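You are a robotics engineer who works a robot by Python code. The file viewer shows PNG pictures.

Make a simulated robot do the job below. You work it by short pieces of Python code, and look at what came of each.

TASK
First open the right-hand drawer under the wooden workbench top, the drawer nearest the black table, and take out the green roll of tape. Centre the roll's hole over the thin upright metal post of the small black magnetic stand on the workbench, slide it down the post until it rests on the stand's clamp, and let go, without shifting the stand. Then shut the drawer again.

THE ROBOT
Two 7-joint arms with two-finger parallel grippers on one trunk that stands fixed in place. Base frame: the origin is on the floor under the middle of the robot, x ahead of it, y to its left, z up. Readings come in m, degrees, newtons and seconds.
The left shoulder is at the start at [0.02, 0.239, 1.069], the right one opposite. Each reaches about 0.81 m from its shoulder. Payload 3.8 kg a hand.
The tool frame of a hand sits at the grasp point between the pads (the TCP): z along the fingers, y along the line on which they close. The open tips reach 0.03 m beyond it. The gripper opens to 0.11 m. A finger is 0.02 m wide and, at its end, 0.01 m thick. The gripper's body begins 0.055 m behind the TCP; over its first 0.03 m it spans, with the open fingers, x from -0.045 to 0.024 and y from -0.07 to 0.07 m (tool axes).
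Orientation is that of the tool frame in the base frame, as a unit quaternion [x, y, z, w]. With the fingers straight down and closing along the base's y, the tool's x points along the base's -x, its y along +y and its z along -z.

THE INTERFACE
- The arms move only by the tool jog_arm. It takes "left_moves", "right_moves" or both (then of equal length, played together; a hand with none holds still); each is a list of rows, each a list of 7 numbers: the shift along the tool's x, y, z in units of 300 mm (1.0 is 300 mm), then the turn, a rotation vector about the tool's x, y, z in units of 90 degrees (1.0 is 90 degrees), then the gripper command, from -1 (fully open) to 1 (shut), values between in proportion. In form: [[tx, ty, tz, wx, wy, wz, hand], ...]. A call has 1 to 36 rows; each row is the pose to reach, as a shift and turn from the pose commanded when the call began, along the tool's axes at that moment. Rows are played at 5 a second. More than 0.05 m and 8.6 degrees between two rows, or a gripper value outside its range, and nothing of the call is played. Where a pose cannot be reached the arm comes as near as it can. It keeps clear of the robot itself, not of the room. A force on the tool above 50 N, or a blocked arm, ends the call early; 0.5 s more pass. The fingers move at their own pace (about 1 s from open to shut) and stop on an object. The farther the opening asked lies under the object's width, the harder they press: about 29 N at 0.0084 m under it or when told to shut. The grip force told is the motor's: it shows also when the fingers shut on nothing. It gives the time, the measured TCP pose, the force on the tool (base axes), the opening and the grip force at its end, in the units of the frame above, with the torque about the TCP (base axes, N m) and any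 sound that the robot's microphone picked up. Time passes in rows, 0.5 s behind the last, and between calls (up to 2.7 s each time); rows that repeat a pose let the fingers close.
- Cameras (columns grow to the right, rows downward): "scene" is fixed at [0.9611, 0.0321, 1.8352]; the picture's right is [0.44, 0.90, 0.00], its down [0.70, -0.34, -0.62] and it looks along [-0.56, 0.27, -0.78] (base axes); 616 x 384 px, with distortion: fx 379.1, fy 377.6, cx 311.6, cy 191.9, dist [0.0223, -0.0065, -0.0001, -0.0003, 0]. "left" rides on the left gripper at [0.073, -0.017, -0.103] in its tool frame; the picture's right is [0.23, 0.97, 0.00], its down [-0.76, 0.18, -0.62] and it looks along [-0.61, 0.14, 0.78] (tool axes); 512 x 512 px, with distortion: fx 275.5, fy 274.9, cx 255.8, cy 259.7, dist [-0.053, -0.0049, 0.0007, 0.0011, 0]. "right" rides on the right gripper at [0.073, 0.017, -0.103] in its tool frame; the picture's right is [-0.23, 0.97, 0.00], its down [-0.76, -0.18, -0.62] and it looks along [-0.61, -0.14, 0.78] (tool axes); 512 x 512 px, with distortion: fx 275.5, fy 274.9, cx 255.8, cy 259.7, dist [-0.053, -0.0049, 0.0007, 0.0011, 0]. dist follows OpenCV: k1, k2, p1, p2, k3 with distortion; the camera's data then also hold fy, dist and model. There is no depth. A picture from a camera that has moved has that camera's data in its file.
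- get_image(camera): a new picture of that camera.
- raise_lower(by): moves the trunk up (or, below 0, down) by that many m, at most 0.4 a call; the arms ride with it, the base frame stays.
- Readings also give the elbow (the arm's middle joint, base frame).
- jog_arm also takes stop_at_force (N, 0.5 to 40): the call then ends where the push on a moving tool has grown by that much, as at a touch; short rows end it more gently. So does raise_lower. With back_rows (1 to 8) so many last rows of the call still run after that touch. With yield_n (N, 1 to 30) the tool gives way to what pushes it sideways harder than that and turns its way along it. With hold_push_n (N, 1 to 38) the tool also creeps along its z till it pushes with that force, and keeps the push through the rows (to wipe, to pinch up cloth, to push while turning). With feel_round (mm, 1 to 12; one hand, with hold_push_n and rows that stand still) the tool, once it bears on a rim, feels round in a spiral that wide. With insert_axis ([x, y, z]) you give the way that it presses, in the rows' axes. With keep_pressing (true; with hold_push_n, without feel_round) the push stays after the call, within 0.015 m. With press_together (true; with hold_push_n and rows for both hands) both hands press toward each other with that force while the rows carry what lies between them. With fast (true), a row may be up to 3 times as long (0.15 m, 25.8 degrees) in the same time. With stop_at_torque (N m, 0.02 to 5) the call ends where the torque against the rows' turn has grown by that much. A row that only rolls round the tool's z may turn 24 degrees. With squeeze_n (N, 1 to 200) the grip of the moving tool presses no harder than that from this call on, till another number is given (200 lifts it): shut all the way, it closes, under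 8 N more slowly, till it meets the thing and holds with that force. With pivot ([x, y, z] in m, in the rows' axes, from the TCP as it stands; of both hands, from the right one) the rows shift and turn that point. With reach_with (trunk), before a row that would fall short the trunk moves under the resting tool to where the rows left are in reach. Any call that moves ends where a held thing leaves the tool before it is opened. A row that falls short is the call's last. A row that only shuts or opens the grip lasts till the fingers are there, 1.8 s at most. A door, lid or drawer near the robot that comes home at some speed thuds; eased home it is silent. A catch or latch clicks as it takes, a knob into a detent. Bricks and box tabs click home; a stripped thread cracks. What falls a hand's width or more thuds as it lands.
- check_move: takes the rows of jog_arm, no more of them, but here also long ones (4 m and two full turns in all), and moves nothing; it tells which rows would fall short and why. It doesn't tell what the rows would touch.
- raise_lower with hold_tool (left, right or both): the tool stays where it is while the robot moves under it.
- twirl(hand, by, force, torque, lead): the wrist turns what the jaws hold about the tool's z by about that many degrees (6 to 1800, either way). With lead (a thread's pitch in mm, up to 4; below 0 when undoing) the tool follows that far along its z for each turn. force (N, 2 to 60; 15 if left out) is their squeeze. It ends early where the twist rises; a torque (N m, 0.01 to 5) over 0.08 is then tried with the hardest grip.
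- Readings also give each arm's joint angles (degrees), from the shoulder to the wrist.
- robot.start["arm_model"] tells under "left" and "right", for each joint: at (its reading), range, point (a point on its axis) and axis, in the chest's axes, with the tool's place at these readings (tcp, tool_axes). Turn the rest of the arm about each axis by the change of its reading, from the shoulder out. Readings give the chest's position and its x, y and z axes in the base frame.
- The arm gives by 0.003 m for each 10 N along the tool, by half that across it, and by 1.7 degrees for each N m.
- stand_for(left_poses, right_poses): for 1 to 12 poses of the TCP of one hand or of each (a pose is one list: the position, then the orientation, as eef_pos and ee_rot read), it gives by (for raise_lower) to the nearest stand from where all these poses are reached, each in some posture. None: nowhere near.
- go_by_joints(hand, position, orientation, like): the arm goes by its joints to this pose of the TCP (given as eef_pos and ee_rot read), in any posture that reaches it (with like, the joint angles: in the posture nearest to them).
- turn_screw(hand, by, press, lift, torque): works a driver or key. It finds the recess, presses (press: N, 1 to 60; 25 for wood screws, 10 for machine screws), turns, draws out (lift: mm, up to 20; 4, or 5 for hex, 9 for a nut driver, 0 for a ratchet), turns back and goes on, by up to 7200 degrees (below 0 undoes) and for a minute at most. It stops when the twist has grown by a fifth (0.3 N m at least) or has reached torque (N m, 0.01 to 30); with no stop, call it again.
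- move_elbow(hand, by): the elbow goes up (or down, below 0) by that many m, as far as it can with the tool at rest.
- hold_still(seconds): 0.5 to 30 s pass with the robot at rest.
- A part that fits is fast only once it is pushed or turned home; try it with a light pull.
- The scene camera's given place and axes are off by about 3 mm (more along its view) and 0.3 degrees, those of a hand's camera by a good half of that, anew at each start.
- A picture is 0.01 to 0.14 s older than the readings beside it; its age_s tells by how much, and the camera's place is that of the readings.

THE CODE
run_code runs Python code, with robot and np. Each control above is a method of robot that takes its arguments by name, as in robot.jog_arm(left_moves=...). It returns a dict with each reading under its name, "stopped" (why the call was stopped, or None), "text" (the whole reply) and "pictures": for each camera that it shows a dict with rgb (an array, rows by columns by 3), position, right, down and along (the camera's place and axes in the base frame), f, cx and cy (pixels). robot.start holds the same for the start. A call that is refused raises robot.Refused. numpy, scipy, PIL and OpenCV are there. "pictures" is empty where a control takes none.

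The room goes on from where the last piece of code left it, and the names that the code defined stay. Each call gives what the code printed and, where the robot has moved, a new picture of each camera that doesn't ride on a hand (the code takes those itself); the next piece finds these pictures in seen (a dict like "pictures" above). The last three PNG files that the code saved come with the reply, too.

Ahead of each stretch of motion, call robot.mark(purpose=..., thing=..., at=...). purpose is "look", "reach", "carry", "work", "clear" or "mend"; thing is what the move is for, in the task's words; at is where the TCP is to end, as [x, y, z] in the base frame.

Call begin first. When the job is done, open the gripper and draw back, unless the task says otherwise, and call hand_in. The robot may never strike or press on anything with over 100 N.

Request:
begin()

```text
The code runs in /workdir/runs/start0.
time_s: 0.0
left_eef_pos: [0.2867, 0.3473, 1.2395]
left_ee_rot: [0.001, 1.0, 0.001, 0.0]
left_wrist_force: [-1.3, -0.9, 0.1]
left_wrist_torque: [0.0, -0.04, 0.0]
left_finger_gap: 0.1099
left_grip_force: 0.0
left_joint angles: [2.8, 135.3, 30.6, 95.5, 142.1, -109.2, 27.0]
left_elbow: [0.0352, 0.4507, 1.3111]
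right_eef_pos: [0.4212, -0.0005, 1.196]
right_ee_rot: [0.0, 1.0, 0.0, 0.0]
right_wrist_force: [-0.2, 0.5, 0.0]
right_wrist_torque: [-0.02, 0.0, -0.01]
right_finger_gap: 0.1101
right_grip_force: 0.0
right_joint angles: [122.8, 3.6, -79.6, 60.8, 114.9, -115.2, 65.9]
right_elbow: [0.2907, -0.2321, 1.251]
trunk travel left (down, up): [-0.166, 0.404]
chest position: [0.0003, -0.0004, 1.0686]
chest axes: [[1.0, 0.0, 0.0], [0.0, 1.0, 0.0], [0.0, 0.0, 1.0]]
at 0 s; pictures: scene
```

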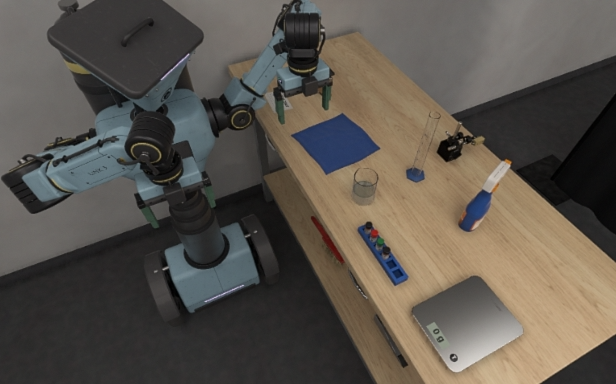

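```python
from PIL import Image
import cv2
print(robot.start.keys())
print(robot.start['arm_model'])
def save(p,name,s=1):
    im=Image.fromarray(p['rgb'])
    if s!=1: im=im.resize((int(im.width*s),int(im.height*s)),Image.LANCZOS)
    im.save(name)
P={}
for c in ['scene','left','right']:
    r=robot.get_image(camera=c)
    P[c]=r['pictures'][c]
    print({k:v for k,v in P[c].items() if k!='rgb'})
save(P['scene'],'scene.png',3);save(P['left'],'left.png',2);save(P['right'],'right.png',2)
```

```text
dict_keys(['stopped', 'text', 'time_s', 'left_eef_pos', 'left_ee_rot', 'left_wrist_force', 'left_wrist_torque', 'left_finger_gap', 'left_grip_force', 'left_joint angles', 'left_elbow', 'right_eef_pos', 'right_ee_rot', 'right_wrist_force', 'right_wrist_torque', 'right_finger_gap', 'right_grip_force', 'right_joint angles', 'right_elbow', 'trunk travel left (down, up)', 'chest position', 'chest axes', 'pictures', 'arm_model'])
{'left': {'at': [2.77, 135.33, 30.6, 95.47, 142.11, -109.23, 26.96], 'range': [[-66.0, 170.0], [-23.0, 147.0], [-147.0, 147.0], [2.0, 144.0], [-164.0, 164.0], [-115.0, 115.0], [-172.0, 172.0]], 'point': [[0.02, 0.1698, 0.0], [0.02, 0.2388, 0.0], [0.0167, 0.3068, 0.0687], [0.0338, 0.4548, 0.2408], [0.1154, 0.4337, 0.2942], [0.2857, 0.3472, 0.3609], [0.2857, 0.3472, 0.3059]], 'axis': [[0.0, -1.0, 0.0], [0.9988, 0.0, 0.0484], [0.0344, -0.703, -0.7103], [0.5378, 0.6121, -0.5797], [-0.8418, 0.4275, -0.3295], [-0.4527, -0.8917, -0.0002], [-0.0002, -0.0001, 1.0]], 'slides': [False, False, False, False, False, False, False], 'tcp': [0.2858, 0.3472, 0.1709], 'tool_axes': [[-1.0, -0.0007, -0.0002], [-0.0007, 1.0, 0.0001], [0.0002, 0.0001, -1.0]]}, 'right': {'at': [122.8, 3.59, -79.61, 60.79, 114.94, -115.17, 65.87], 'range': [[-66.0, 170.0], [-23.0, 147.0], [-147.0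, 147.0], [2.0, 144.0], [-164.0, 164.0], [-115.0, 115.0], [-172.0, 172.0]], 'point': [[0.02, -0.1698, 0.0], [0.02, -0.2388, 0.0], [0.1011, -0.2449, 0.0523], [0.2891, -0.23, 0.1798], [0.3466, -0.1671, 0.2316], [0.4214, 0.0002, 0.3176], [0.4214, 0.0002, 0.2626]], 'axis': [[0.0, -1.0, 0.0], [0.5417, 0.0, -0.8406], [0.8389, -0.0626, 0.5406], [-0.5423, -0.18, 0.8207], [0.3694, 0.8263, 0.4253], [0.9129, -0.4081, 0.0], [0.0, 0.0, -1.0]], 'slides': [False, False, False, False, False, False, False], 'tcp': [0.4214, 0.0002, 0.1276], 'tool_axes': [[-1.0, -0.0008, 0.0], [-0.0008, 1.0, 0.0], [0.0, 0.0, -1.0]]}}
{'position': array([0.9611, 0.0321, 1.8352]), 'right': array([0.4389, 0.8985, 0.    ]), 'down': array([ 0.7034, -0.3436, -0.6223]), 'along': array([-0.5591,  0.2731, -0.7828]), 'f': 379.1, 'cx': 311.6, 'cy': 191.9, 'fy': 377.6, 'dist': array([ 0.0223, -0.0065, -0.0001, -0.0003,  0.    ]), 'model': 'radial', 'age_s': 0.095}
{'position': array([0.2121, 0.3277, 1.344 ]), 'right': array([-2.271e-01,  9.739e-01, -2.000e-04]), 'down': array([0.7613, 0.1776, 0.6236]), 'along': array([ 0.6073,  0.1415, -0.7818]), 'f': 275.5, 'cx': 255.8, 'cy': 259.7, 'fy': 274.9, 'dist': array([-0.053 , -0.0049,  0.0007,  0.0011,  0.    ]), 'model': 'radial', 'age_s': 0.09}
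{'position': array([0.3505, 0.0166, 1.2996]), 'right': array([0.2262, 0.9741, 0.0022]), 'down': array([ 0.7616, -0.1783,  0.6231]), 'along': array([ 0.6073, -0.1393, -0.7822]), 'f': 275.5, 'cx': 255.8, 'cy': 259.7, 'fy': 274.9, 'dist': array([-0.053 , -0.0049,  0.0007,  0.0011,  0.    ]), 'model': 'radial', 'age_s': 0.115}
at 0 s; pictures: scene.png, left.png, right.png
```

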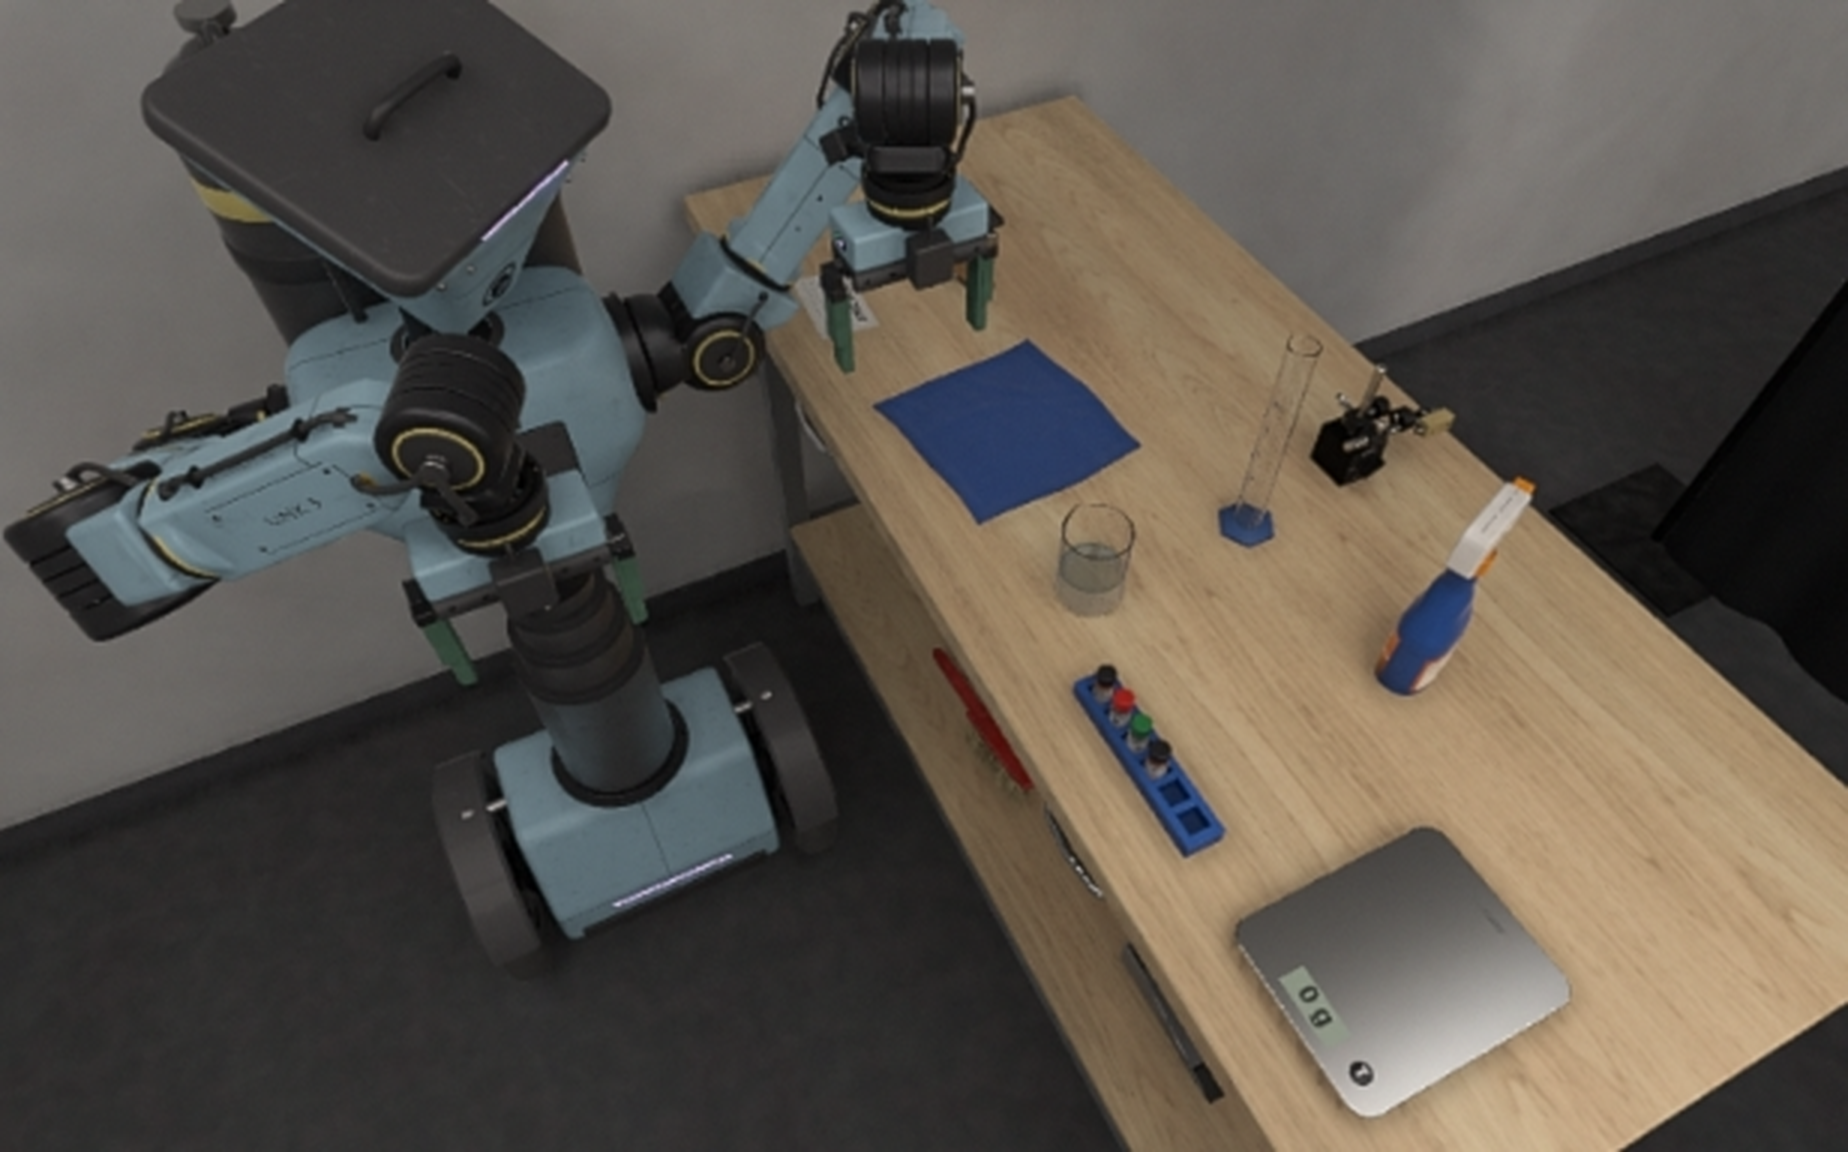

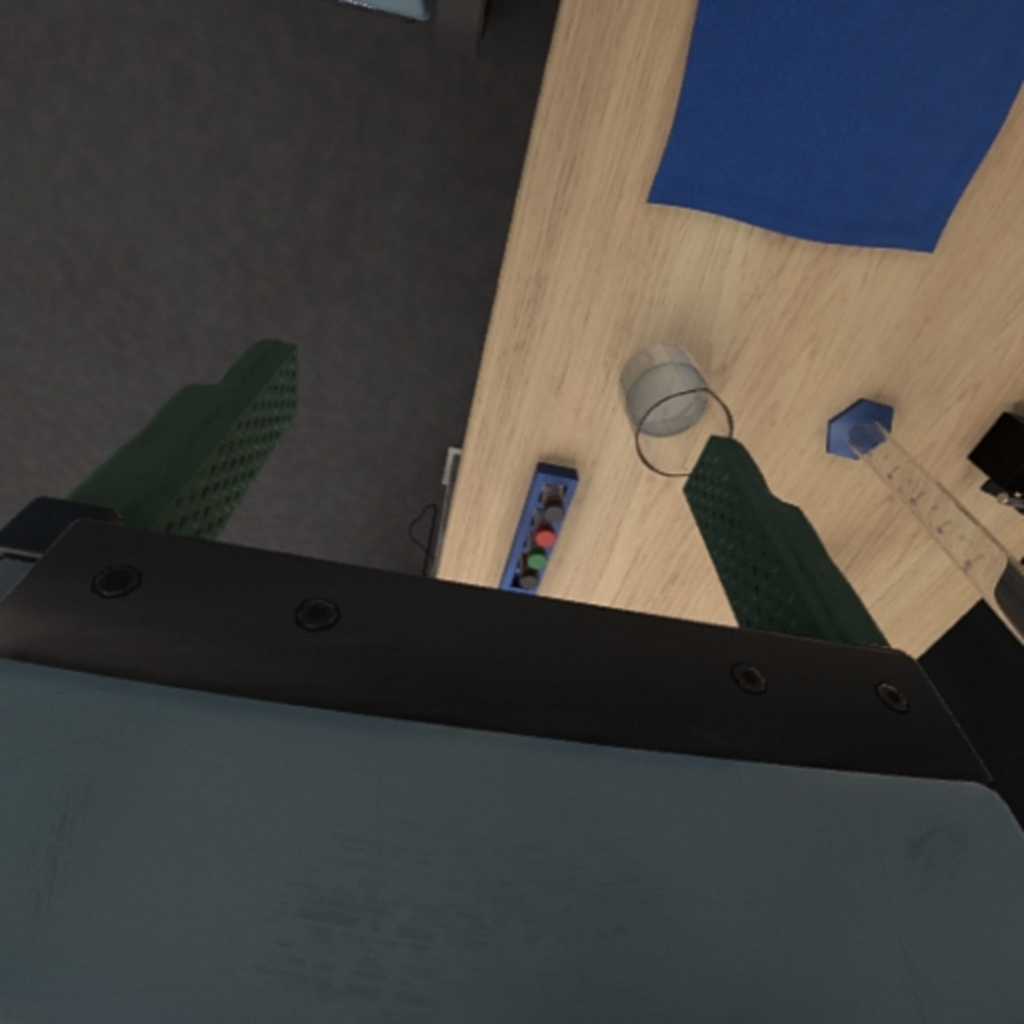

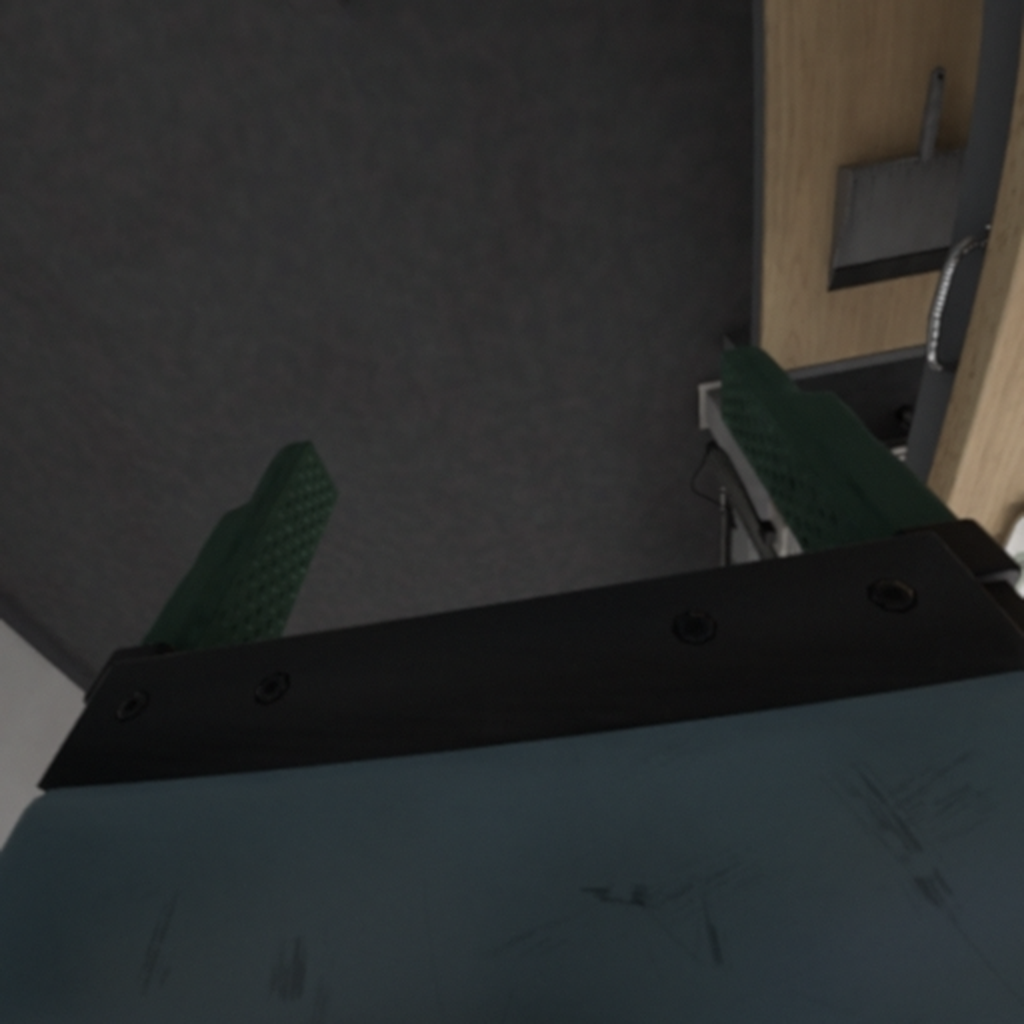

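```python
from scipy.spatial.transform import Rotation as Rot
np.set_printoptions(precision=4,suppress=True)
def K(p): return np.array([[p['f'],0,p['cx']],[0,p['fy'],p['cy']],[0,0,1.]])
def ray(p,u,v):
    xy=cv2.undistortPoints(np.array([[[u,v]]],float),K(p),np.array(p['dist'],float))[0,0]
    d=xy[0]*np.array(p['right'])+xy[1]*np.array(p['down'])+np.array(p['along'])
    return np.array(p['position']),d/np.linalg.norm(d)
def hit(p,u,v,val,ax=2):
    o,d=ray(p,u,v); return o+d*(val-o[ax])/d[ax]
def proj(p,X):
    X=np.atleast_2d(np.array(X,float))-p['position']
    Xc=np.stack([X@p['right'],X@p['down'],X@p['along']],1)
    uv,_=cv2.projectPoints(Xc,np.zeros(3),np.zeros(3),K(p),np.array(p['dist'],float))
    return uv[:,0]
def tri(*obs):
    A=np.zeros((3,3));b=np.zeros(3);L=[]
    for p,u,v in obs:
        o,d=ray(p,u,v);M=np.eye(3)-np.outer(d,d);A+=M;b+=M@o;L.append((o,M))
    X=np.linalg.solve(A,b)
    return X,[float(np.linalg.norm(M@(X-o))) for o,M in L]
def crop(p,box,s,name,gain=1.0,gamma=1.0):
    a=p['rgb'].astype(float)/255
    a=np.clip((a**gamma)*gain,0,1)
    im=Image.fromarray((a*255).astype(np.uint8)).crop(box)
    im=im.resize((im.width*s,im.height*s),Image.BICUBIC);im.save(name)
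def S(u,v,s): return ((u+.5)/s-.5,(v+.5)/s-.5)
# cloth corner
print(tri((P['scene'],*S(981,522,3)),(P['left'],*S(648,202,2))))
print(tri((P['scene'],*S(1140,445,3)),(P['left'],*S(934,251,2))))
print('red cap',tri((P['scene'],*S(1124,698,3)),(P['left'],*S(545,538,2))))
crop(P['scene'],(420,100,500,180),12,'a.png',gamma=0.7)
crop(P['scene'],(320,240,420,340),10,'b.png',gamma=0.7)
crop(P['right'],(412,80,512,220),8,'c.png',gamma=0.7)
```

```text
(array([0.2498, 0.4347, 0.9051]), [0.00046554521479534784, 0.00046554521479539186])
(array([0.2246, 0.6555, 0.9061]), [0.0027650869100824525, 0.00276508691008247])
red cap (array([0.5324, 0.4337, 0.9498]), [0.0003640920080813823, 0.00036409200808115087])
at 0 s; pictures: a.png, b.png, c.png
```

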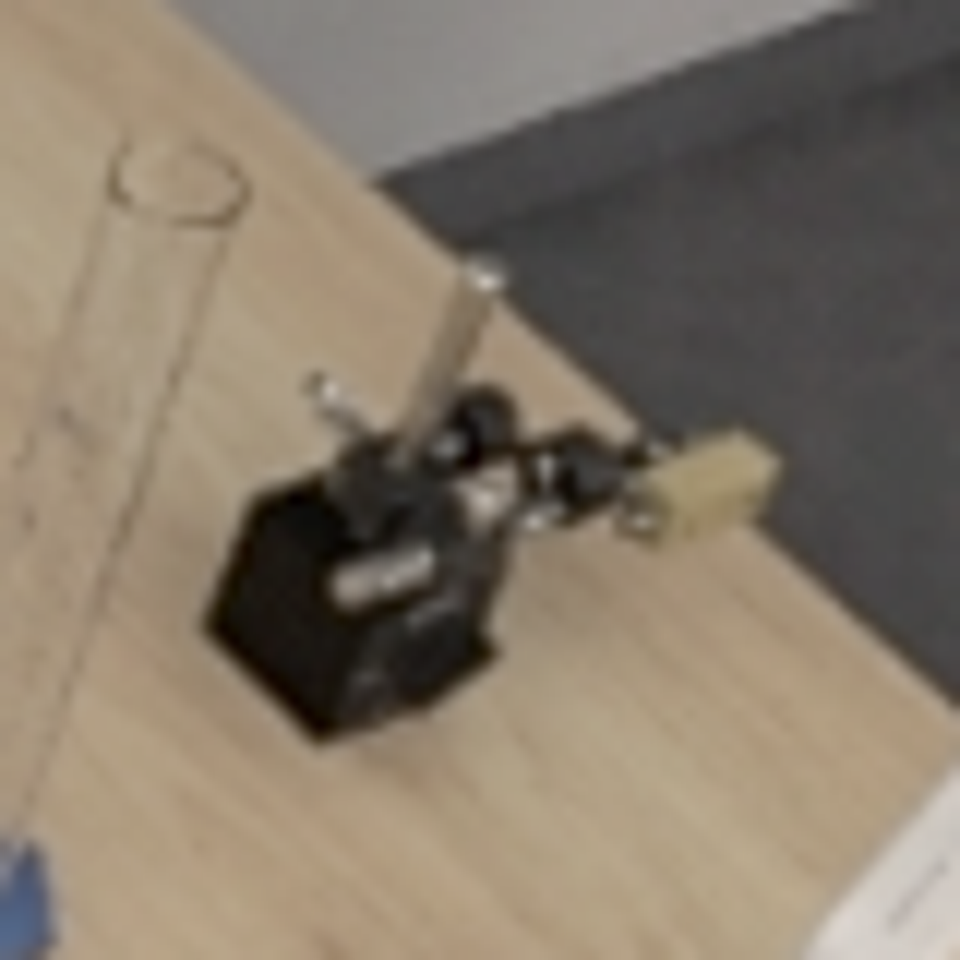

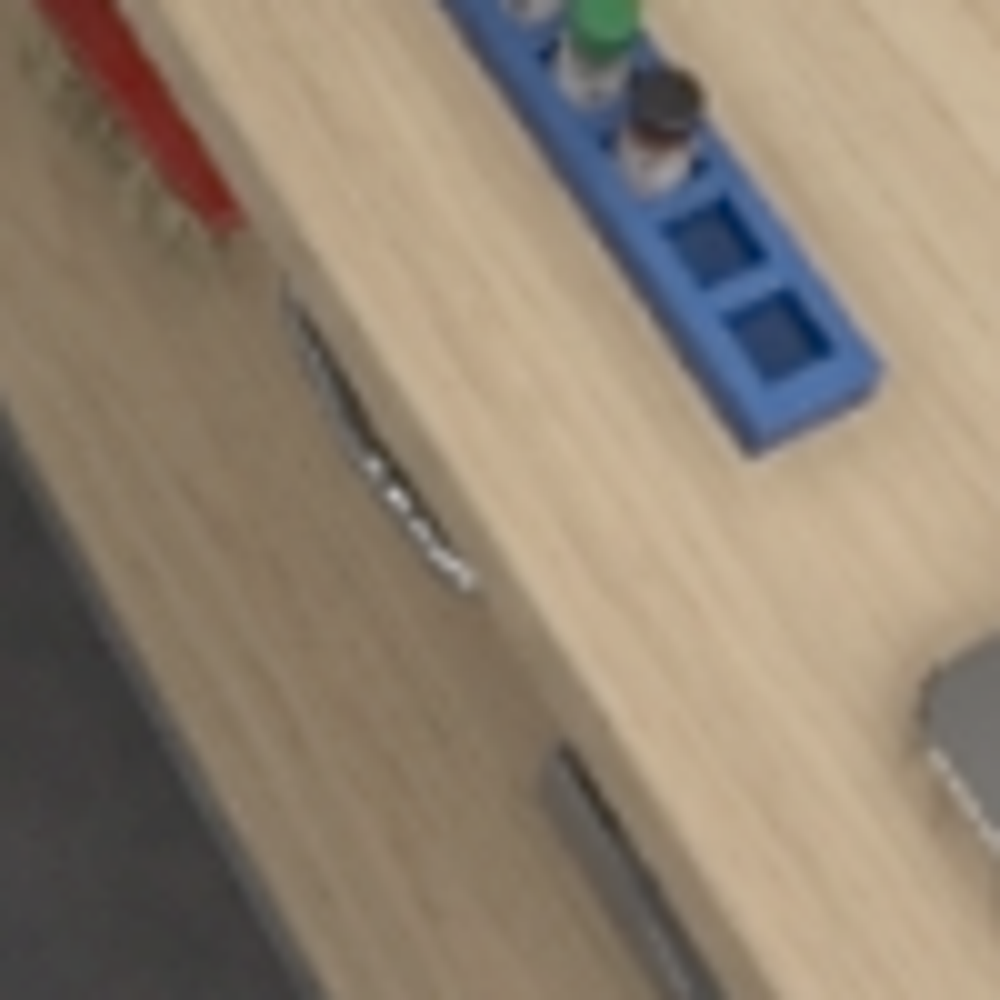

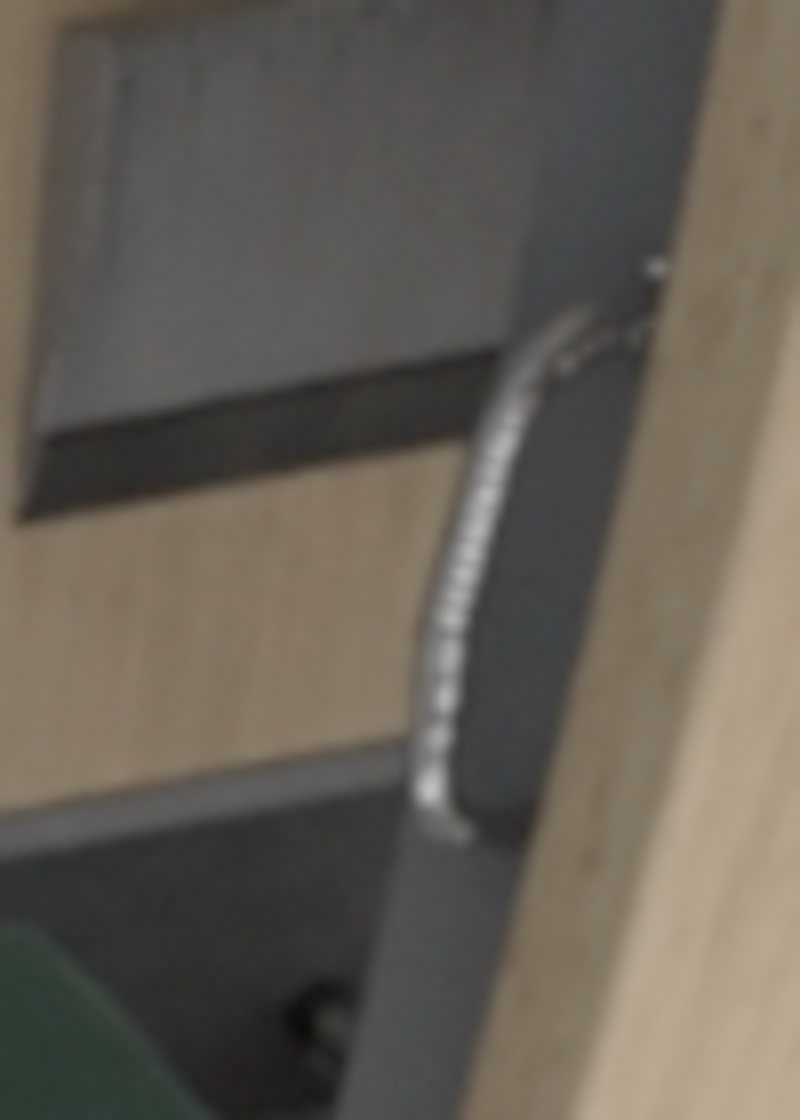

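```python
def C(box,s,u,v): return (box[0]+(u+.5)/s-.5, box[1]+(v+.5)/s-.5)
zt=0.90
ps,pl,pr=P['scene'],P['left'],P['right']
print('edge left cam',[hit(pl,*S(u,v,2),zt) for u,v in [(560,0),(497,280),(440,570)]])
print('edge scene',[hit(ps,*C((320,240),10,u,v),zt) for u,v in [(150,0),(490,510),(790,990)]])
print('edge right',[hit(pr,*C((412,80),8,u,v),zt) for u,v in [(795,290),(575,1110)]])
print('edge low right',[hit(pr,*C((412,80),8,u,v),0.34,1) for u,v in [(720,5),(462,1110)]])
print('corners',[hit(ps,*S(u,v,3),zt) for u,v in [(686,196),(1073,96),(1848,790),(1848,1000),(1620,1150)]])
# handle
print('handle far end',tri((ps,*C((320,240),10,465,580)),(pr,*C((412,80),8,430,800))))
for z in [0.76,0.78,0.80,0.82]:
    print(z,[hit(ps,*C((320,240),10,u,v),z) for u,v in [(295,300),(375,475),(465,580)]])
    print('   ',[hit(pr,*C((412,80),8,u,v),z) for u,v in [(650,300),(520,380),(455,590),(430,800),(520,830)]])
print('stand base',[hit(ps,*C((420,100),12,u,v),zt) for u,v in [(205,625),(318,742),(497,657)]])
print('cyl',hit(ps,*S(1246,525,3),zt),hit(pl,*S(860,430,2),zt))
print('spray',hit(ps,*S(1405,672,3),zt),'glass',hit(ps,*S(1090,588,3),zt))
print('scale',[hit(ps,*S(u,v,3),0.92) for u,v in [(1235,930),(1425,825),(1572,995),(1368,1115)]])
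```

```text
edge left cam [array([0.1553, 0.3439, 0.9   ]), array([0.3287, 0.3428, 0.9   ]), array([0.6449, 0.3461, 0.9   ])]
edge scene [array([0.4792, 0.3406, 0.9   ]), array([0.6545, 0.347 , 0.9   ]), array([0.7905, 0.3478, 0.9   ])]
edge right [array([0.4918, 0.3473, 0.9   ]), array([0.6607, 0.3477, 0.9   ])]
edge low right [array([0.4478, 0.34  , 0.8769]), array([0.6732, 0.34  , 0.8765])]
corners [array([-0.489,  0.344,  0.9  ]), array([-0.4847,  0.979 ,  0.9   ]), array([0.8779, 0.9914, 0.9   ]), array([1.0056, 0.8247, 0.9   ]), array([1.0077, 0.5756, 0.9   ])]
handle far end (array([0.6358, 0.3654, 0.8014]), [0.00275756240575013, 0.002757562405750012])
0.76 [array([0.5227, 0.3759, 0.76  ]), array([0.5839, 0.3689, 0.76  ]), array([0.6242, 0.376 , 0.76  ])]
    [array([0.5379, 0.4266, 0.76  ]), array([0.5515, 0.3982, 0.76  ]), array([0.6015, 0.3924, 0.76  ]), array([0.6591, 0.3978, 0.76  ]), array([0.6731, 0.4248, 0.76  ])]
0.78 [array([0.5309, 0.3695, 0.78  ]), array([0.5909, 0.3626, 0.78  ]), array([0.6304, 0.3696, 0.78  ])]
    [array([0.531 , 0.4114, 0.78  ]), array([0.544, 0.384, 0.78 ]), array([0.5922, 0.3785, 0.78  ]), array([0.6477, 0.3837, 0.78  ]), array([0.6611, 0.4097, 0.78  ])]
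0.8 [array([0.539 , 0.3631, 0.8   ]), array([0.5979, 0.3563, 0.8   ]), array([0.6367, 0.3632, 0.8   ])]
    [array([0.524 , 0.3962, 0.8   ]), array([0.5366, 0.3699, 0.8   ]), array([0.5829, 0.3646, 0.8   ]), array([0.6362, 0.3695, 0.8   ]), array([0.6492, 0.3945, 0.8   ])]
0.82 [array([0.5472, 0.3567, 0.82  ]), array([0.6049, 0.3501, 0.82  ]), array([0.643 , 0.3568, 0.82  ])]
    [array([0.5171, 0.381 , 0.82  ]), array([0.5291, 0.3557, 0.82  ]), array([0.5736, 0.3506, 0.82  ]), array([0.6248, 0.3554, 0.82  ]), array([0.6372, 0.3794, 0.82  ])]
stand base [array([0.3222, 0.8221, 0.9   ]), array([0.3732, 0.8218, 0.9   ]), array([0.369 , 0.8883, 0.9   ])]
cyl [0.3765 0.6934 0.9   ] [0.3788 0.6987 0.9   ]
spray [0.6031 0.7195 0.9   ] glass [0.3772 0.4961 0.9   ]
scale [array([0.7499, 0.4089, 0.92  ]), array([0.7443, 0.6129, 0.92  ]), array([0.9087, 0.6169, 0.92  ]), array([0.9089, 0.4148, 0.92  ])]
at 0 s; pictures: none, as the robot has not moved
```

```python
from scipy.optimize import least_squares
AM=robot.start['arm_model']['left']
q0=np.array(AM['at']);PT=np.array(AM['point']);AX=np.array(AM['axis']);RG=np.array(AM['range'])
T0=np.array(AM['tcp']);R0=np.array(AM['tool_axes']).T
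def fk(q,chest=np.array([0,0,1.0686])):
    R=np.eye(3);t=np.zeros(3);pts=[]
    for i in range(7):
        pts.append(R@PT[i]+t)
        Ri=Rot.from_rotvec(AX[i]/np.linalg.norm(AX[i])*np.radians(q[i]-q0[i])).as_matrix()
        t=t+R@(PT[i]-Ri@PT[i]);R=R@Ri
    return R@T0+t+chest,R@R0,np.array(pts)+chest
def ik(p,R,qs,chest=np.array([0,0,1.0686]),w=2e-4):
    def f(q):
        pp,RR,_=fk(q,chest)
        return np.r_[(pp-p)*10,Rot.from_matrix(RR@R.T).as_rotvec()*2,w*(q-qs)]
    s=least_squares(f,np.clip(qs,RG[:,0]+.01,RG[:,1]-.01),bounds=(RG[:,0],RG[:,1]))
    return s.x,np.linalg.norm(s.fun[:3])/10,np.degrees(np.linalg.norm(s.fun[3:6])/2)
def frame(z,y):
    z=np.array(z,float);z/=np.linalg.norm(z);y=np.array(y,float);y-=z*(y@z);y/=np.linalg.norm(y)
    return np.stack([np.cross(y,z),y,z],1)
def Rh(a,pitch=0):
    a=np.radians(a);b=np.radians(pitch)
    return frame([np.sin(a)*np.cos(b),np.cos(a)*np.cos(b),-np.sin(b)],[0,0,1])
def pose(p,R): return [float(x) for x in list(p)+list(Rot.from_matrix(R).as_quat())]
print(np.linalg.norm(PT[3]-PT[1]),np.linalg.norm(PT[5]-PT[3]))
for a in [0,15,25,30,35,40]:
    r=robot.stand_for(left_poses=[pose([0.585,y,0.81],Rh(a)) for y in [0.35,0.2,0.07]])
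    print(a,r['text'])
for a in [20,30,40]:
  for dz in [0,-0.08,-0.15]:
    q=q0.copy();ch=np.array([0,0,1.0686+dz])
    ps0,Rs0,_=fk(q,ch)
    rv=Rot.from_matrix(Rh(a)@Rs0.T).as_rotvec()
    for s in np.linspace(0,1,15):
        q,e,er=ik(ps0*(1-s)+s*np.array([0.55,0.27,0.81]),Rot.from_rotvec(rv*s).as_matrix()@Rs0,q,ch)
    for y in [0.35,0.2,0.07]:
        q,e,er=ik(np.array([0.585,y,0.81]),Rh(a),q,ch)
        print(a,dz,y,q.round(0),round(e,4),round(er,1),fk(q,ch)[2][3])
```

```text
0.323776280786595 0.29909092263056064
0 by: None
15 by: None
25 by: None
30 by: None
35 by: -0.1
40 by: -0.1
20 0 0.35 [-66. 147.  30. 104.  39. -86.  53.] 0.0958 25.8 [0.2848 0.4021 1.1585]
20 0 0.2 [-66. 147.  42. 113.  40. -87.  49.] 0.1436 38.8 [0.2858 0.3978 1.1629]
20 0 0.07 [-66. 147.  50. 117.  41. -82.  46.] 0.1969 52.4 [0.286  0.3955 1.1662]
20 -0.08 0.35 [-66. 147.  37. 102.  38. -96.  46.] 0.0667 18.1 [0.2854 0.3996 1.0809]
20 -0.08 0.2 [-66. 147.  49. 112.  39. -97.  42.] 0.1196 32.5 [0.286  0.3957 1.0859]
20 -0.08 0.07 [-66. 147.  57. 117.  39. -91.  39.] 0.1753 47.6 [0.2859 0.3937 1.0893]
20 -0.15 0.35 [ -66.  147.   44.   99.   36. -104.   38.] 0.0455 12.2 [0.2859 0.3973 1.0136]
20 -0.15 0.2 [ -66.  147.   56.  110.   37. -105.   34.] 0.1035 27.7 [0.2859 0.3939 1.0188]
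20 -0.15 0.07 [-66. 147.  63. 117.  37. -98.  32.] 0.1615 43.9 [0.2856 0.3924 1.0222]
30 0 0.35 [-66. 147.  27. 106.  31. -83.  53.] 0.085 22.6 [0.2844 0.4031 1.1576]
30 0 0.2 [-66. 147.  40. 114.  33. -84.  48.] 0.1319 35.2 [0.2857 0.3986 1.1621]
30 0 0.07 [-66. 147.  48. 119.  33. -79.  43.] 0.1853 48.4 [0.286  0.396  1.1654]
30 -0.08 0.35 [-66. 147.  34. 104.  31. -93.  46.] 0.0539 14.7 [0.2852 0.4005 1.08  ]
30 -0.08 0.2 [-66. 147.  47. 113.  32. -93.  41.] 0.1058 28.8 [0.286  0.3963 1.085 ]
30 -0.08 0.07 [-66. 147.  55. 118.  33. -87.  37.] 0.1615 43.5 [0.2859 0.3941 1.0885]
30 -0.15 0.35 [ -66.  147.   42.  101.   31. -100.   39.] 0.0311 8.4 [0.2858 0.398  1.0127]
30 -0.15 0.2 [ -66.  147.   54.  112.   31. -101.   33.] 0.088 23.8 [0.286  0.3944 1.0181]
30 -0.15 0.07 [-66. 147.  61. 118.  31. -93.  30.] 0.146 39.7 [0.2857 0.3927 1.0214]
40 0 0.35 [-66. 147.  24. 107.  23. -80.  55.] 0.0747 19.6 [0.284  0.4042 1.1567]
40 0 0.2 [-66. 147.  37. 115.  25. -80.  47.] 0.1204 31.7 [0.2855 0.3994 1.1611]
40 0 0.07 [-66. 147.  46. 119.  26. -75.  42.] 0.1738 44.4 [0.2859 0.3966 1.1645]
40 -0.08 0.35 [-66. 147.  31. 105.  24. -89.  48.] 0.0416 11.3 [0.2849 0.4015 1.079 ]
40 -0.08 0.2 [-66. 147.  45. 115.  26. -90.  40.] 0.0922 25.0 [0.2859 0.397  1.0841]
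40 -0.08 0.07 [-66. 147.  53. 119.  26. -83.  35.] 0.1478 39.3 [0.286  0.3946 1.0876]
40 -0.15 0.35 [-66. 147.  39. 103.  25. -97.  40.] 0.017 4.6 [0.2856 0.3989 1.0117]
40 -0.15 0.2 [-66. 147.  52. 113.  26. -97.  33.] 0.0727 19.8 [0.286  0.3949 1.0172]
40 -0.15 0.07 [-66. 147.  60. 118.  26. -89.  28.] 0.1307 35.4 [0.2858 0.393  1.0207]
at 0 s; pictures: scene
```

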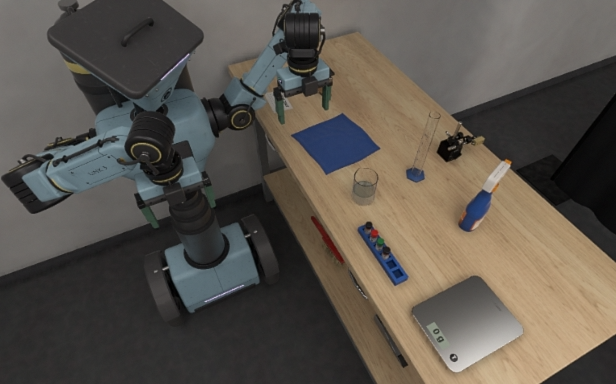

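```python
rng=np.random.default_rng(0)
def allik(p,R,dz=0,n=40):
    ch=np.array([0,0,1.0686+dz]);out=[]
    for i in range(n):
        qs=RG[:,0]+rng.random(7)*(RG[:,1]-RG[:,0])
        q,e,er=ik(np.array(p,float),R,qs,ch,w=1e-5)
        if e<0.001 and er<0.3:
            if all(np.abs(q-o[0]).max()>12 for o in out):
                out.append((q,fk(q,ch)[2][3],np.minimum(q-RG[:,0],RG[:,1]-q).min()))
    out.sort(key=lambda o:(np.sign(o[0][5]),o[1][2]))
    return out
for a,pit,dz in [(35,10,-0.08)]:
  for y in [0.35,0.08]:
    print(a,pit,dz,y)
    for q,el,m in allik([0.575,y,0.81],Rh(a,pit),dz,30): print('  ',q.round(0),el,round(m))
```

```text
35 10 -0.08 0.35
   [ 31.  11. -19.  92. -54. -83. -30.] [0.2073 0.2907 0.7296] 32
   [ 30. -23.  18.  92. -82. -49. -45.] [0.1959 0.121  0.7436] 0
   [  59.   37.  -71.   92.  -14. -106.    3.] [0.2599 0.4115 0.8565] 9
   [ 108.   21. -147.   92.   42.  -93.   51.] [0.319  0.3417 1.0583] 0
   [ 28. -13.   6.  92. 107.  60. 138.] [0.1943 0.169  0.7248] 10
   [  88.   36. -113.   92. -164.  105. -151.] [0.2956 0.4075 0.9674] 0
   [  98.   31. -129.   92. -153.  102. -141.] [0.3072 0.3868 1.0093] 11
35 10 -0.08 0.08
   [ 41. -23. -28.  61. -78. -94. -16.] [0.2308 0.1003 0.7857] 0
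   [  46.  -17.  -41.   61.  -64. -102.  -13.] [0.2527 0.1285 0.7924] 6
   [  51.  -12.  -52.   61.  -50. -109.   -9.] [0.2727 0.1507 0.8064] 6
   [  59.   -7.  -67.   61.  -31. -115.   -1.] [0.2969 0.1722 0.8345] 0
   [ 101.  -20. -147.   61.   71.  -98.   45.] [0.3158 0.1116 1.0226] 0
   [ 41. -23. -28.  61. 102.  94. 164.] [0.2306 0.1    0.7856] 0
   [ 47. -15. -45.  61. 121. 105. 168.] [0.2603 0.1374 0.7968] 4
at 0 s; pictures: none, as the robot has not moved
```

```python
st={'p':np.array(robot.start['left_eef_pos']),'R':Rot.from_quat(robot.start['left_ee_rot']).as_matrix(),'g':-1.0}
def row(p,R,g,p0=None,Rb=None):
    p0=st['p'] if p0 is None else p0;Rb=st['R'] if Rb is None else Rb
    return [float(x) for x in list(Rb.T@(np.array(p)-p0)/0.3)+list(Rot.from_matrix(Rb.T@R).as_rotvec()/(np.pi/2))+[g]]
def Rb(a,b):
    a=np.radians(a);b=np.radians(b)
    return frame([np.sin(a),np.cos(a)*np.cos(b),-np.cos(a)*np.sin(b)],[0,np.sin(b),np.cos(b)])
r=robot.check_move(left_moves=[row([0.50,0.25,0.84],Rb(38,12),-1)])
print(r['text'])
for dz in [0,-0.06]:
  print('dz',dz)
  for y in [0.345,0.2,0.1]:
    print(y)
    for q,el,m in allik([0.57,y,0.812],Rb(38,12),dz,24):
        if q[5]<0: print('  ',q.round(0),el,round(m))
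```

```text
left hand would fall short: row 1 (row 1: joint 1, 2 at its end (1 is at the shoulder); short by 0.115 m and 21.0 degrees; another posture of the arm reaches the last pose; with reach_with the robot looks for a place from which the rows are in reach)
dz 0
0.345
   [ 22.   4. -12.  87. -63. -68. -16.] [0.1661 0.2551 0.7801] 27
   [ 21.  -8.   2.  87. -74. -56. -21.] [0.1606 0.1953 0.7802] 15
   [ 24. -23.  20.  87. -87. -40. -25.] [0.1664 0.1221 0.8044] 0
   [ 28.  19. -31.  87. -49. -83.  -6.] [0.1865 0.3292 0.806 ] 32
   [ 39.  31. -54.  87. -33. -94.   7.] [0.2172 0.3822 0.8556] 21
   [ 48.  35. -68.  87. -23. -98.  15.] [0.2363 0.3995 0.8891] 17
   [  78.   34. -114.   87.    8. -101.   41.] [0.2932 0.3978 0.9988] 14
0.2
   [ 25. -14. -17.  77. -81. -74. -11.] [0.1754 0.1551 0.7972] 9
   [  49.   14.  -69.   77.  -30. -107.   11.] [0.2687 0.288  0.8673] 8
   [  60.   16.  -86.   77.  -13. -111.   23.] [0.2957 0.2991 0.91  ] 4
   [  95.   -2. -147.   77.   52.  -97.   64.] [0.3426 0.2113 1.072 ] 0
0.1
   [ 31. -23. -21.  61. -87. -82.  -2.] [0.1941 0.1029 0.8318] 0
   [ 41.  -9. -49.  61. -57. -99.   4.] [0.2404 0.164  0.8435] 14
   [  58.   -2.  -81.   61.  -19. -111.   20.] [0.294  0.2004 0.9005] 4
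dz -0.06
0.345
   [ 25.   2.  -9.  94. -61. -71. -27.] [0.1812 0.2468 0.7279] 25
   [ 29.  17. -25.  94. -49. -84. -18.] [0.1957 0.3184 0.7486] 31
   [ 26. -23.  17.  94. -79. -45. -38.] [0.1788 0.1208 0.7523] 0
   [  51.   37.  -64.   94.  -21. -101.    7.] [0.2411 0.4097 0.8452] 14
   [  64.   40.  -83.   94.   -9. -104.   18.] [0.2615 0.4223 0.8954] 11
0.2
   [ 33.  -2. -33.  84. -63. -91. -16.] [0.2172 0.214  0.753 ] 21
   [ 25. -23.  -7.  84. -87. -68. -22.] [0.1729 0.1095 0.7542] 0
   [  42.    8.  -49.   84.  -47. -103.   -7.] [0.2492 0.2636 0.7813] 12
   [  61.   18.  -79.   84.  -16. -115.   13.] [0.2999 0.3098 0.8621] 0
   [  82.   16. -109.   84.   16. -115.   37.] [0.3328 0.3034 0.9555] 0
   [  91.   12. -123.   84.   32. -111.   47.] [0.3408 0.2821 1.0002] 4
   [ 103.    2. -142.   84.   52. -100.   60.] [0.3402 0.2307 1.0561] 5
0.1
   [ 33. -23. -23.  69. -84. -85. -12.] [0.2017 0.1022 0.778 ] 0
   [ 101.  -16. -147.   69.   66.  -97.   57.] [0.3237 0.1326 1.0449] 0
at 0 s; pictures: scene
```

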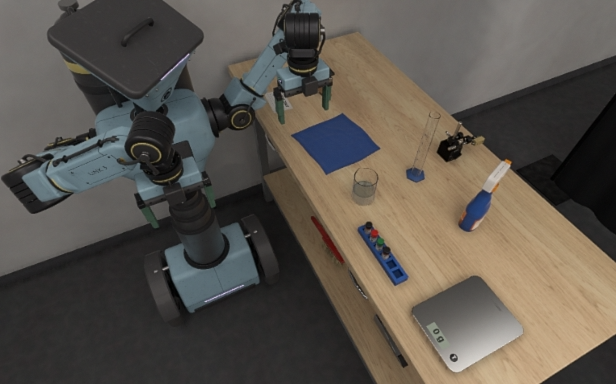

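```python
def jac(q,ch):
    p,R,_=fk(q,ch);J=np.zeros((6,7))
    for i in range(7):
        qq=q.copy();qq[i]+=0.01;p2,R2,_=fk(qq,ch)
        J[:3,i]=(p2-p)/np.radians(.01);J[3:,i]=Rot.from_matrix(R2@R.T).as_rotvec()/np.radians(.01)
    return p,R,J
def dls(p,R,q,ch,it=12):
    q=np.array(q,float)
    for _ in range(it):
        pp,RR,J=jac(q,ch);e=np.r_[p-pp,Rot.from_matrix(R@RR.T).as_rotvec()]
        if np.linalg.norm(e)<2e-4:break
        free=np.ones(7,bool)
        for k in range(3):
            Jf=J*free;dq=np.degrees(Jf.T@np.linalg.solve(Jf@Jf.T+1e-4*np.eye(6),e))
            bad=((q+dq<RG[:,0])|(q+dq>RG[:,1]))&free
            if not bad.any():break
            free&=~bad
        q=np.clip(q+dq*min(1,15/np.abs(dq).max()),RG[:,0],RG[:,1])
    pp,RR,_=fk(q,ch)
    return q,np.linalg.norm(pp-p)
def dbox(X,lo,hi):
    return np.linalg.norm(np.maximum(0,np.maximum(np.array(lo)-X,X-np.array(hi))),axis=-1)
def dcyl(X,c,r,z0,z1):
    d=np.maximum(0,np.linalg.norm(X[:,:2]-np.array(c),axis=1)-r);dz=np.maximum(0,np.maximum(z0-X[:,2],X[:,2]-z1));return np.hypot(d,dz)
def top_of(p,u,v,c):
    o,d=ray(p,u,v);t=((np.array(c)-o[:2])@d[:2])/(d[:2]@d[:2]);return o+t*d
print('cyl top',top_of(ps,*C((420,100),12,180,180),(0.3765,0.695)))
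print('post top',top_of(ps,*C((420,100),12,482,275),(0.347,0.853)))
print('glass top',top_of(ps,*S(1098,533,3),(0.377,0.496)))
print('spray top',top_of(ps,*S(1490,525,3),(0.603,0.72)))
OBS={'bench':lambda X:dbox(X,[-0.49,0.345,0.86],[1.01,0.99,0.90]),
     'under':lambda X:dbox(X,[-0.49,0.385,0.73],[1.01,0.99,0.90]),
     'glass':lambda X:dcyl(X,(0.377,0.496),0.042,0.9,1.0),
     'cyl':lambda X:dcyl(X,(0.377,0.696),0.018,0.9,1.15),
     'spray':lambda X:dcyl(X,(0.60,0.73),0.055,0.9,1.16),
     'rhand':lambda X:dbox(X,[0.33,-0.075,1.16],[0.48,0.075,1.45])}
def spheres(q,ch):
    p,R,pts=fk(q,ch);X=[];r=[]
    for a,b,rad in [(pts[1],pts[3],0.055),(pts[3],pts[5],0.05),(pts[5],p-0.11*R[:,2],0.045)]:
        for s in np.linspace(0,1,10): X.append(a+(b-a)*s);r.append(rad)
    X.append(pts[3]);r.append(0.065)
    for x in(-0.045,0.024):
        for y in(-0.07,-0.035,0,0.035,0.07):
            for z in (-0.055,-0.11): X.append(p+R@[x,y,z]);r.append(0.0)
    X.append(p+R@[0.075,-0.017,-0.11]);r.append(0.028)
    for y in(-0.04,0.04): X.append(p+R@[0,y,0.02]);r.append(0.012)
    return np.array(X),np.array(r)
def clear(q,ch):
    X,r=spheres(q,ch);return {k:round(float((f(X)-r).min()),3) for k,f in OBS.items()}
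ch=np.array([0,0,1.0686])
def ik_q3(p,R,q3,qs,ch):
    def f(q):
        pp,RR,_=fk(q,ch);return np.r_[(pp-p)*10,Rot.from_matrix(RR@R.T).as_rotvec()*2,0.01*(q[2]-q3)]
    s=least_squares(f,np.array(qs,float),bounds=(RG[:,0],RG[:,1]));return s.x,np.linalg.norm(s.fun)
Rg=Rb(36,10)
pre=np.array([0.57,0.345,0.812])-0.08*Rg[:,2]
qp,e=ik_q3(pre,Rg,-138,[98,25,-135,90,35,-98,55],ch);print(pre,qp,e)
for s in np.linspace(0,1,11):
    q=q0+(qp-q0)*s;p,R,pts=fk(q,ch);print(round(s,1),p,R[:,2].round(2),pts[3].round(2),clear(q,ch))
q=qp
for tgt in [pre+0.04*Rg[:,2]]+[np.array([0.57,y,0.812]) for y in np.arange(0.345,0.04,-0.03)]:
    q,e=dls(tgt,Rg,q,ch);print(tgt,q.round(0),round(e,4),clear(q,ch))
crop(pr,(400,0,512,300),4,'a.png',gamma=0.5)
```

```text
cyl top [0.3754 0.694  1.1504]
post top [0.3439 0.8507 1.037 ]
glass top [0.3762 0.495  0.9877]
spray top [0.6023 0.7196 1.1192]
[0.523  0.2813 0.8232] [  93.8017   18.0332 -138.       95.4066   35.6217 -109.1551   62.045 ] 3.4988140309848354e-13
0.0 [0.2858 0.3472 1.2395] [ 0.  0. -1.] [0.03 0.45 1.31] {'bench': 0.144, 'under': 0.168, 'glass': 0.229, 'cyl': 0.3, 'spray': 0.382, 'rhand': 0.202}
0.1 [0.2817 0.4534 1.1835] [-0.   -0.06 -1.  ] [0.01 0.5  1.25] {'bench': 0.144, 'under': 0.167, 'glass': 0.162, 'cyl': 0.178, 'spray': 0.306, 'rhand': 0.307}
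0.2 [0.2765 0.5222 1.095 ] [-0.07 -0.12 -0.99] [0.01 0.54 1.19] {'bench': 0.141, 'under': 0.156, 'glass': 0.077, 'cyl': 0.105, 'spray': 0.273, 'rhand': 0.307}
0.3 [0.2805 0.5461 0.9927] [-0.18 -0.16 -0.97] [0.02 0.56 1.12] {'bench': 0.06, 'under': 0.06, 'glass': 0.025, 'cyl': 0.07, 'spray': 0.22, 'rhand': 0.307}
0.4 [0.2959 0.5303 0.8963] [-0.31 -0.14 -0.94] [0.06 0.56 1.06] {'bench': -0.012, 'under': -0.012, 'glass': -0.018, 'cyl': 0.066, 'spray': 0.196, 'rhand': 0.307}
0.5 [0.3196 0.4889 0.8196] [-0.41 -0.02 -0.91] [0.1  0.55 1.02] {'bench': -0.025, 'under': -0.025, 'glass': -0.05, 'cyl': 0.104, 'spray': 0.207, 'rhand': 0.307}
0.6 [0.3486 0.4379 0.7685] [-0.43  0.2  -0.88] [0.16 0.52 0.99] {'bench': -0.045, 'under': -0.045, 'glass': -0.026, 'cyl': 0.181, 'spray': 0.243, 'rhand': 0.307}
0.7 [0.383  0.3896 0.7435] [-0.32  0.46 -0.82] [0.22 0.48 0.98] {'bench': -0.031, 'under': -0.013, 'glass': 0.02, 'cyl': 0.185, 'spray': 0.295, 'rhand': 0.295}
0.8 [0.4245 0.3493 0.7441] [-0.08  0.71 -0.7 ] [0.27 0.43 1.  ] {'bench': -0.005, 'under': -0.012, 'glass': 0.018, 'cyl': 0.203, 'spray': 0.325, 'rhand': 0.265}
0.9 [0.4727 0.3152 0.7707] [ 0.26  0.84 -0.47] [0.31 0.38 1.03] {'bench': 0.033, 'under': 0.023, 'glass': 0.033, 'cyl': 0.243, 'spray': 0.337, 'rhand': 0.238}
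1.0 [0.523  0.2813 0.8232] [ 0.59  0.8  -0.14] [0.33 0.32 1.07] {'bench': 0.029, 'under': 0.069, 'glass': 0.09, 'cyl': 0.296, 'spray': 0.366, 'rhand': 0.195}
[0.5465 0.3131 0.8176] [  94.   20. -140.   91.   33. -103.   60.] 0.0 {'bench': -0.001, 'under': 0.037, 'glass': 0.079, 'cyl': 0.283, 'spray': 0.332, 'rhand': 0.209}
[0.57  0.345 0.812] [  93.   22. -142.   85.   31.  -97.   58.] 0.0 {'bench': -0.001, 'under': 0.005, 'glass': 0.07, 'cyl': 0.274, 'spray': 0.3, 'rhand': 0.217}
[0.57  0.315 0.812] [  92.   19. -140.   84.   33.  -99.   58.] 0.0 {'bench': 0.001, 'under': 0.035, 'glass': 0.083, 'cyl': 0.292, 'spray': 0.329, 'rhand': 0.204}
[0.57  0.285 0.812] [  91.   15. -138.   82.   35. -101.   57.] 0.0 {'bench': 0.027, 'under': 0.065, 'glass': 0.099, 'cyl': 0.312, 'spray': 0.359, 'rhand': 0.187}
[0.57  0.255 0.812] [  90.   11. -136.   80.   36. -103.   56.] 0.0 {'bench': 0.056, 'under': 0.095, 'glass': 0.116, 'cyl': 0.332, 'spray': 0.389, 'rhand': 0.171}
[0.57  0.225 0.812] [  89.    8. -135.   77.   38. -104.   56.] 0.0 {'bench': 0.086, 'under': 0.124, 'glass': 0.136, 'cyl': 0.354, 'spray': 0.416, 'rhand': 0.155}
[0.57  0.195 0.812] [  88.    3. -134.   74.   39. -106.   54.] 0.0 {'bench': 0.108, 'under': 0.135, 'glass': 0.157, 'cyl': 0.377, 'spray': 0.436, 'rhand': 0.14}
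[0.57  0.165 0.812] [  86.   -1. -132.   69.   40. -106.   53.] 0.0 {'bench': 0.119, 'under': 0.149, 'glass': 0.18, 'cyl': 0.401, 'spray': 0.459, 'rhand': 0.126}
[0.57  0.135 0.812] [  85.   -5. -132.   64.   41. -107.   51.] 0.0 {'bench': 0.133, 'under': 0.166, 'glass': 0.205, 'cyl': 0.427, 'spray': 0.483, 'rhand': 0.115}
[0.57  0.105 0.812] [  83.  -10. -131.   58.   41. -107.   49.] 0.0 {'bench': 0.144, 'under': 0.168, 'glass': 0.231, 'cyl': 0.454, 'spray': 0.51, 'rhand': 0.107}
[0.57  0.075 0.812] [  81.  -15. -131.   50.   42. -106.   46.] 0.0 {'bench': 0.144, 'under': 0.168, 'glass': 0.261, 'cyl': 0.477, 'spray': 0.54, 'rhand': 0.105}
[0.57  0.045 0.812] [  78.  -21. -131.   40.   42. -104.   42.] 0.0001 {'bench': 0.144, 'under': 0.168, 'glass': 0.291, 'cyl': 0.495, 'spray': 0.576, 'rhand': 0.113}
at 0 s; pictures: a.png
```

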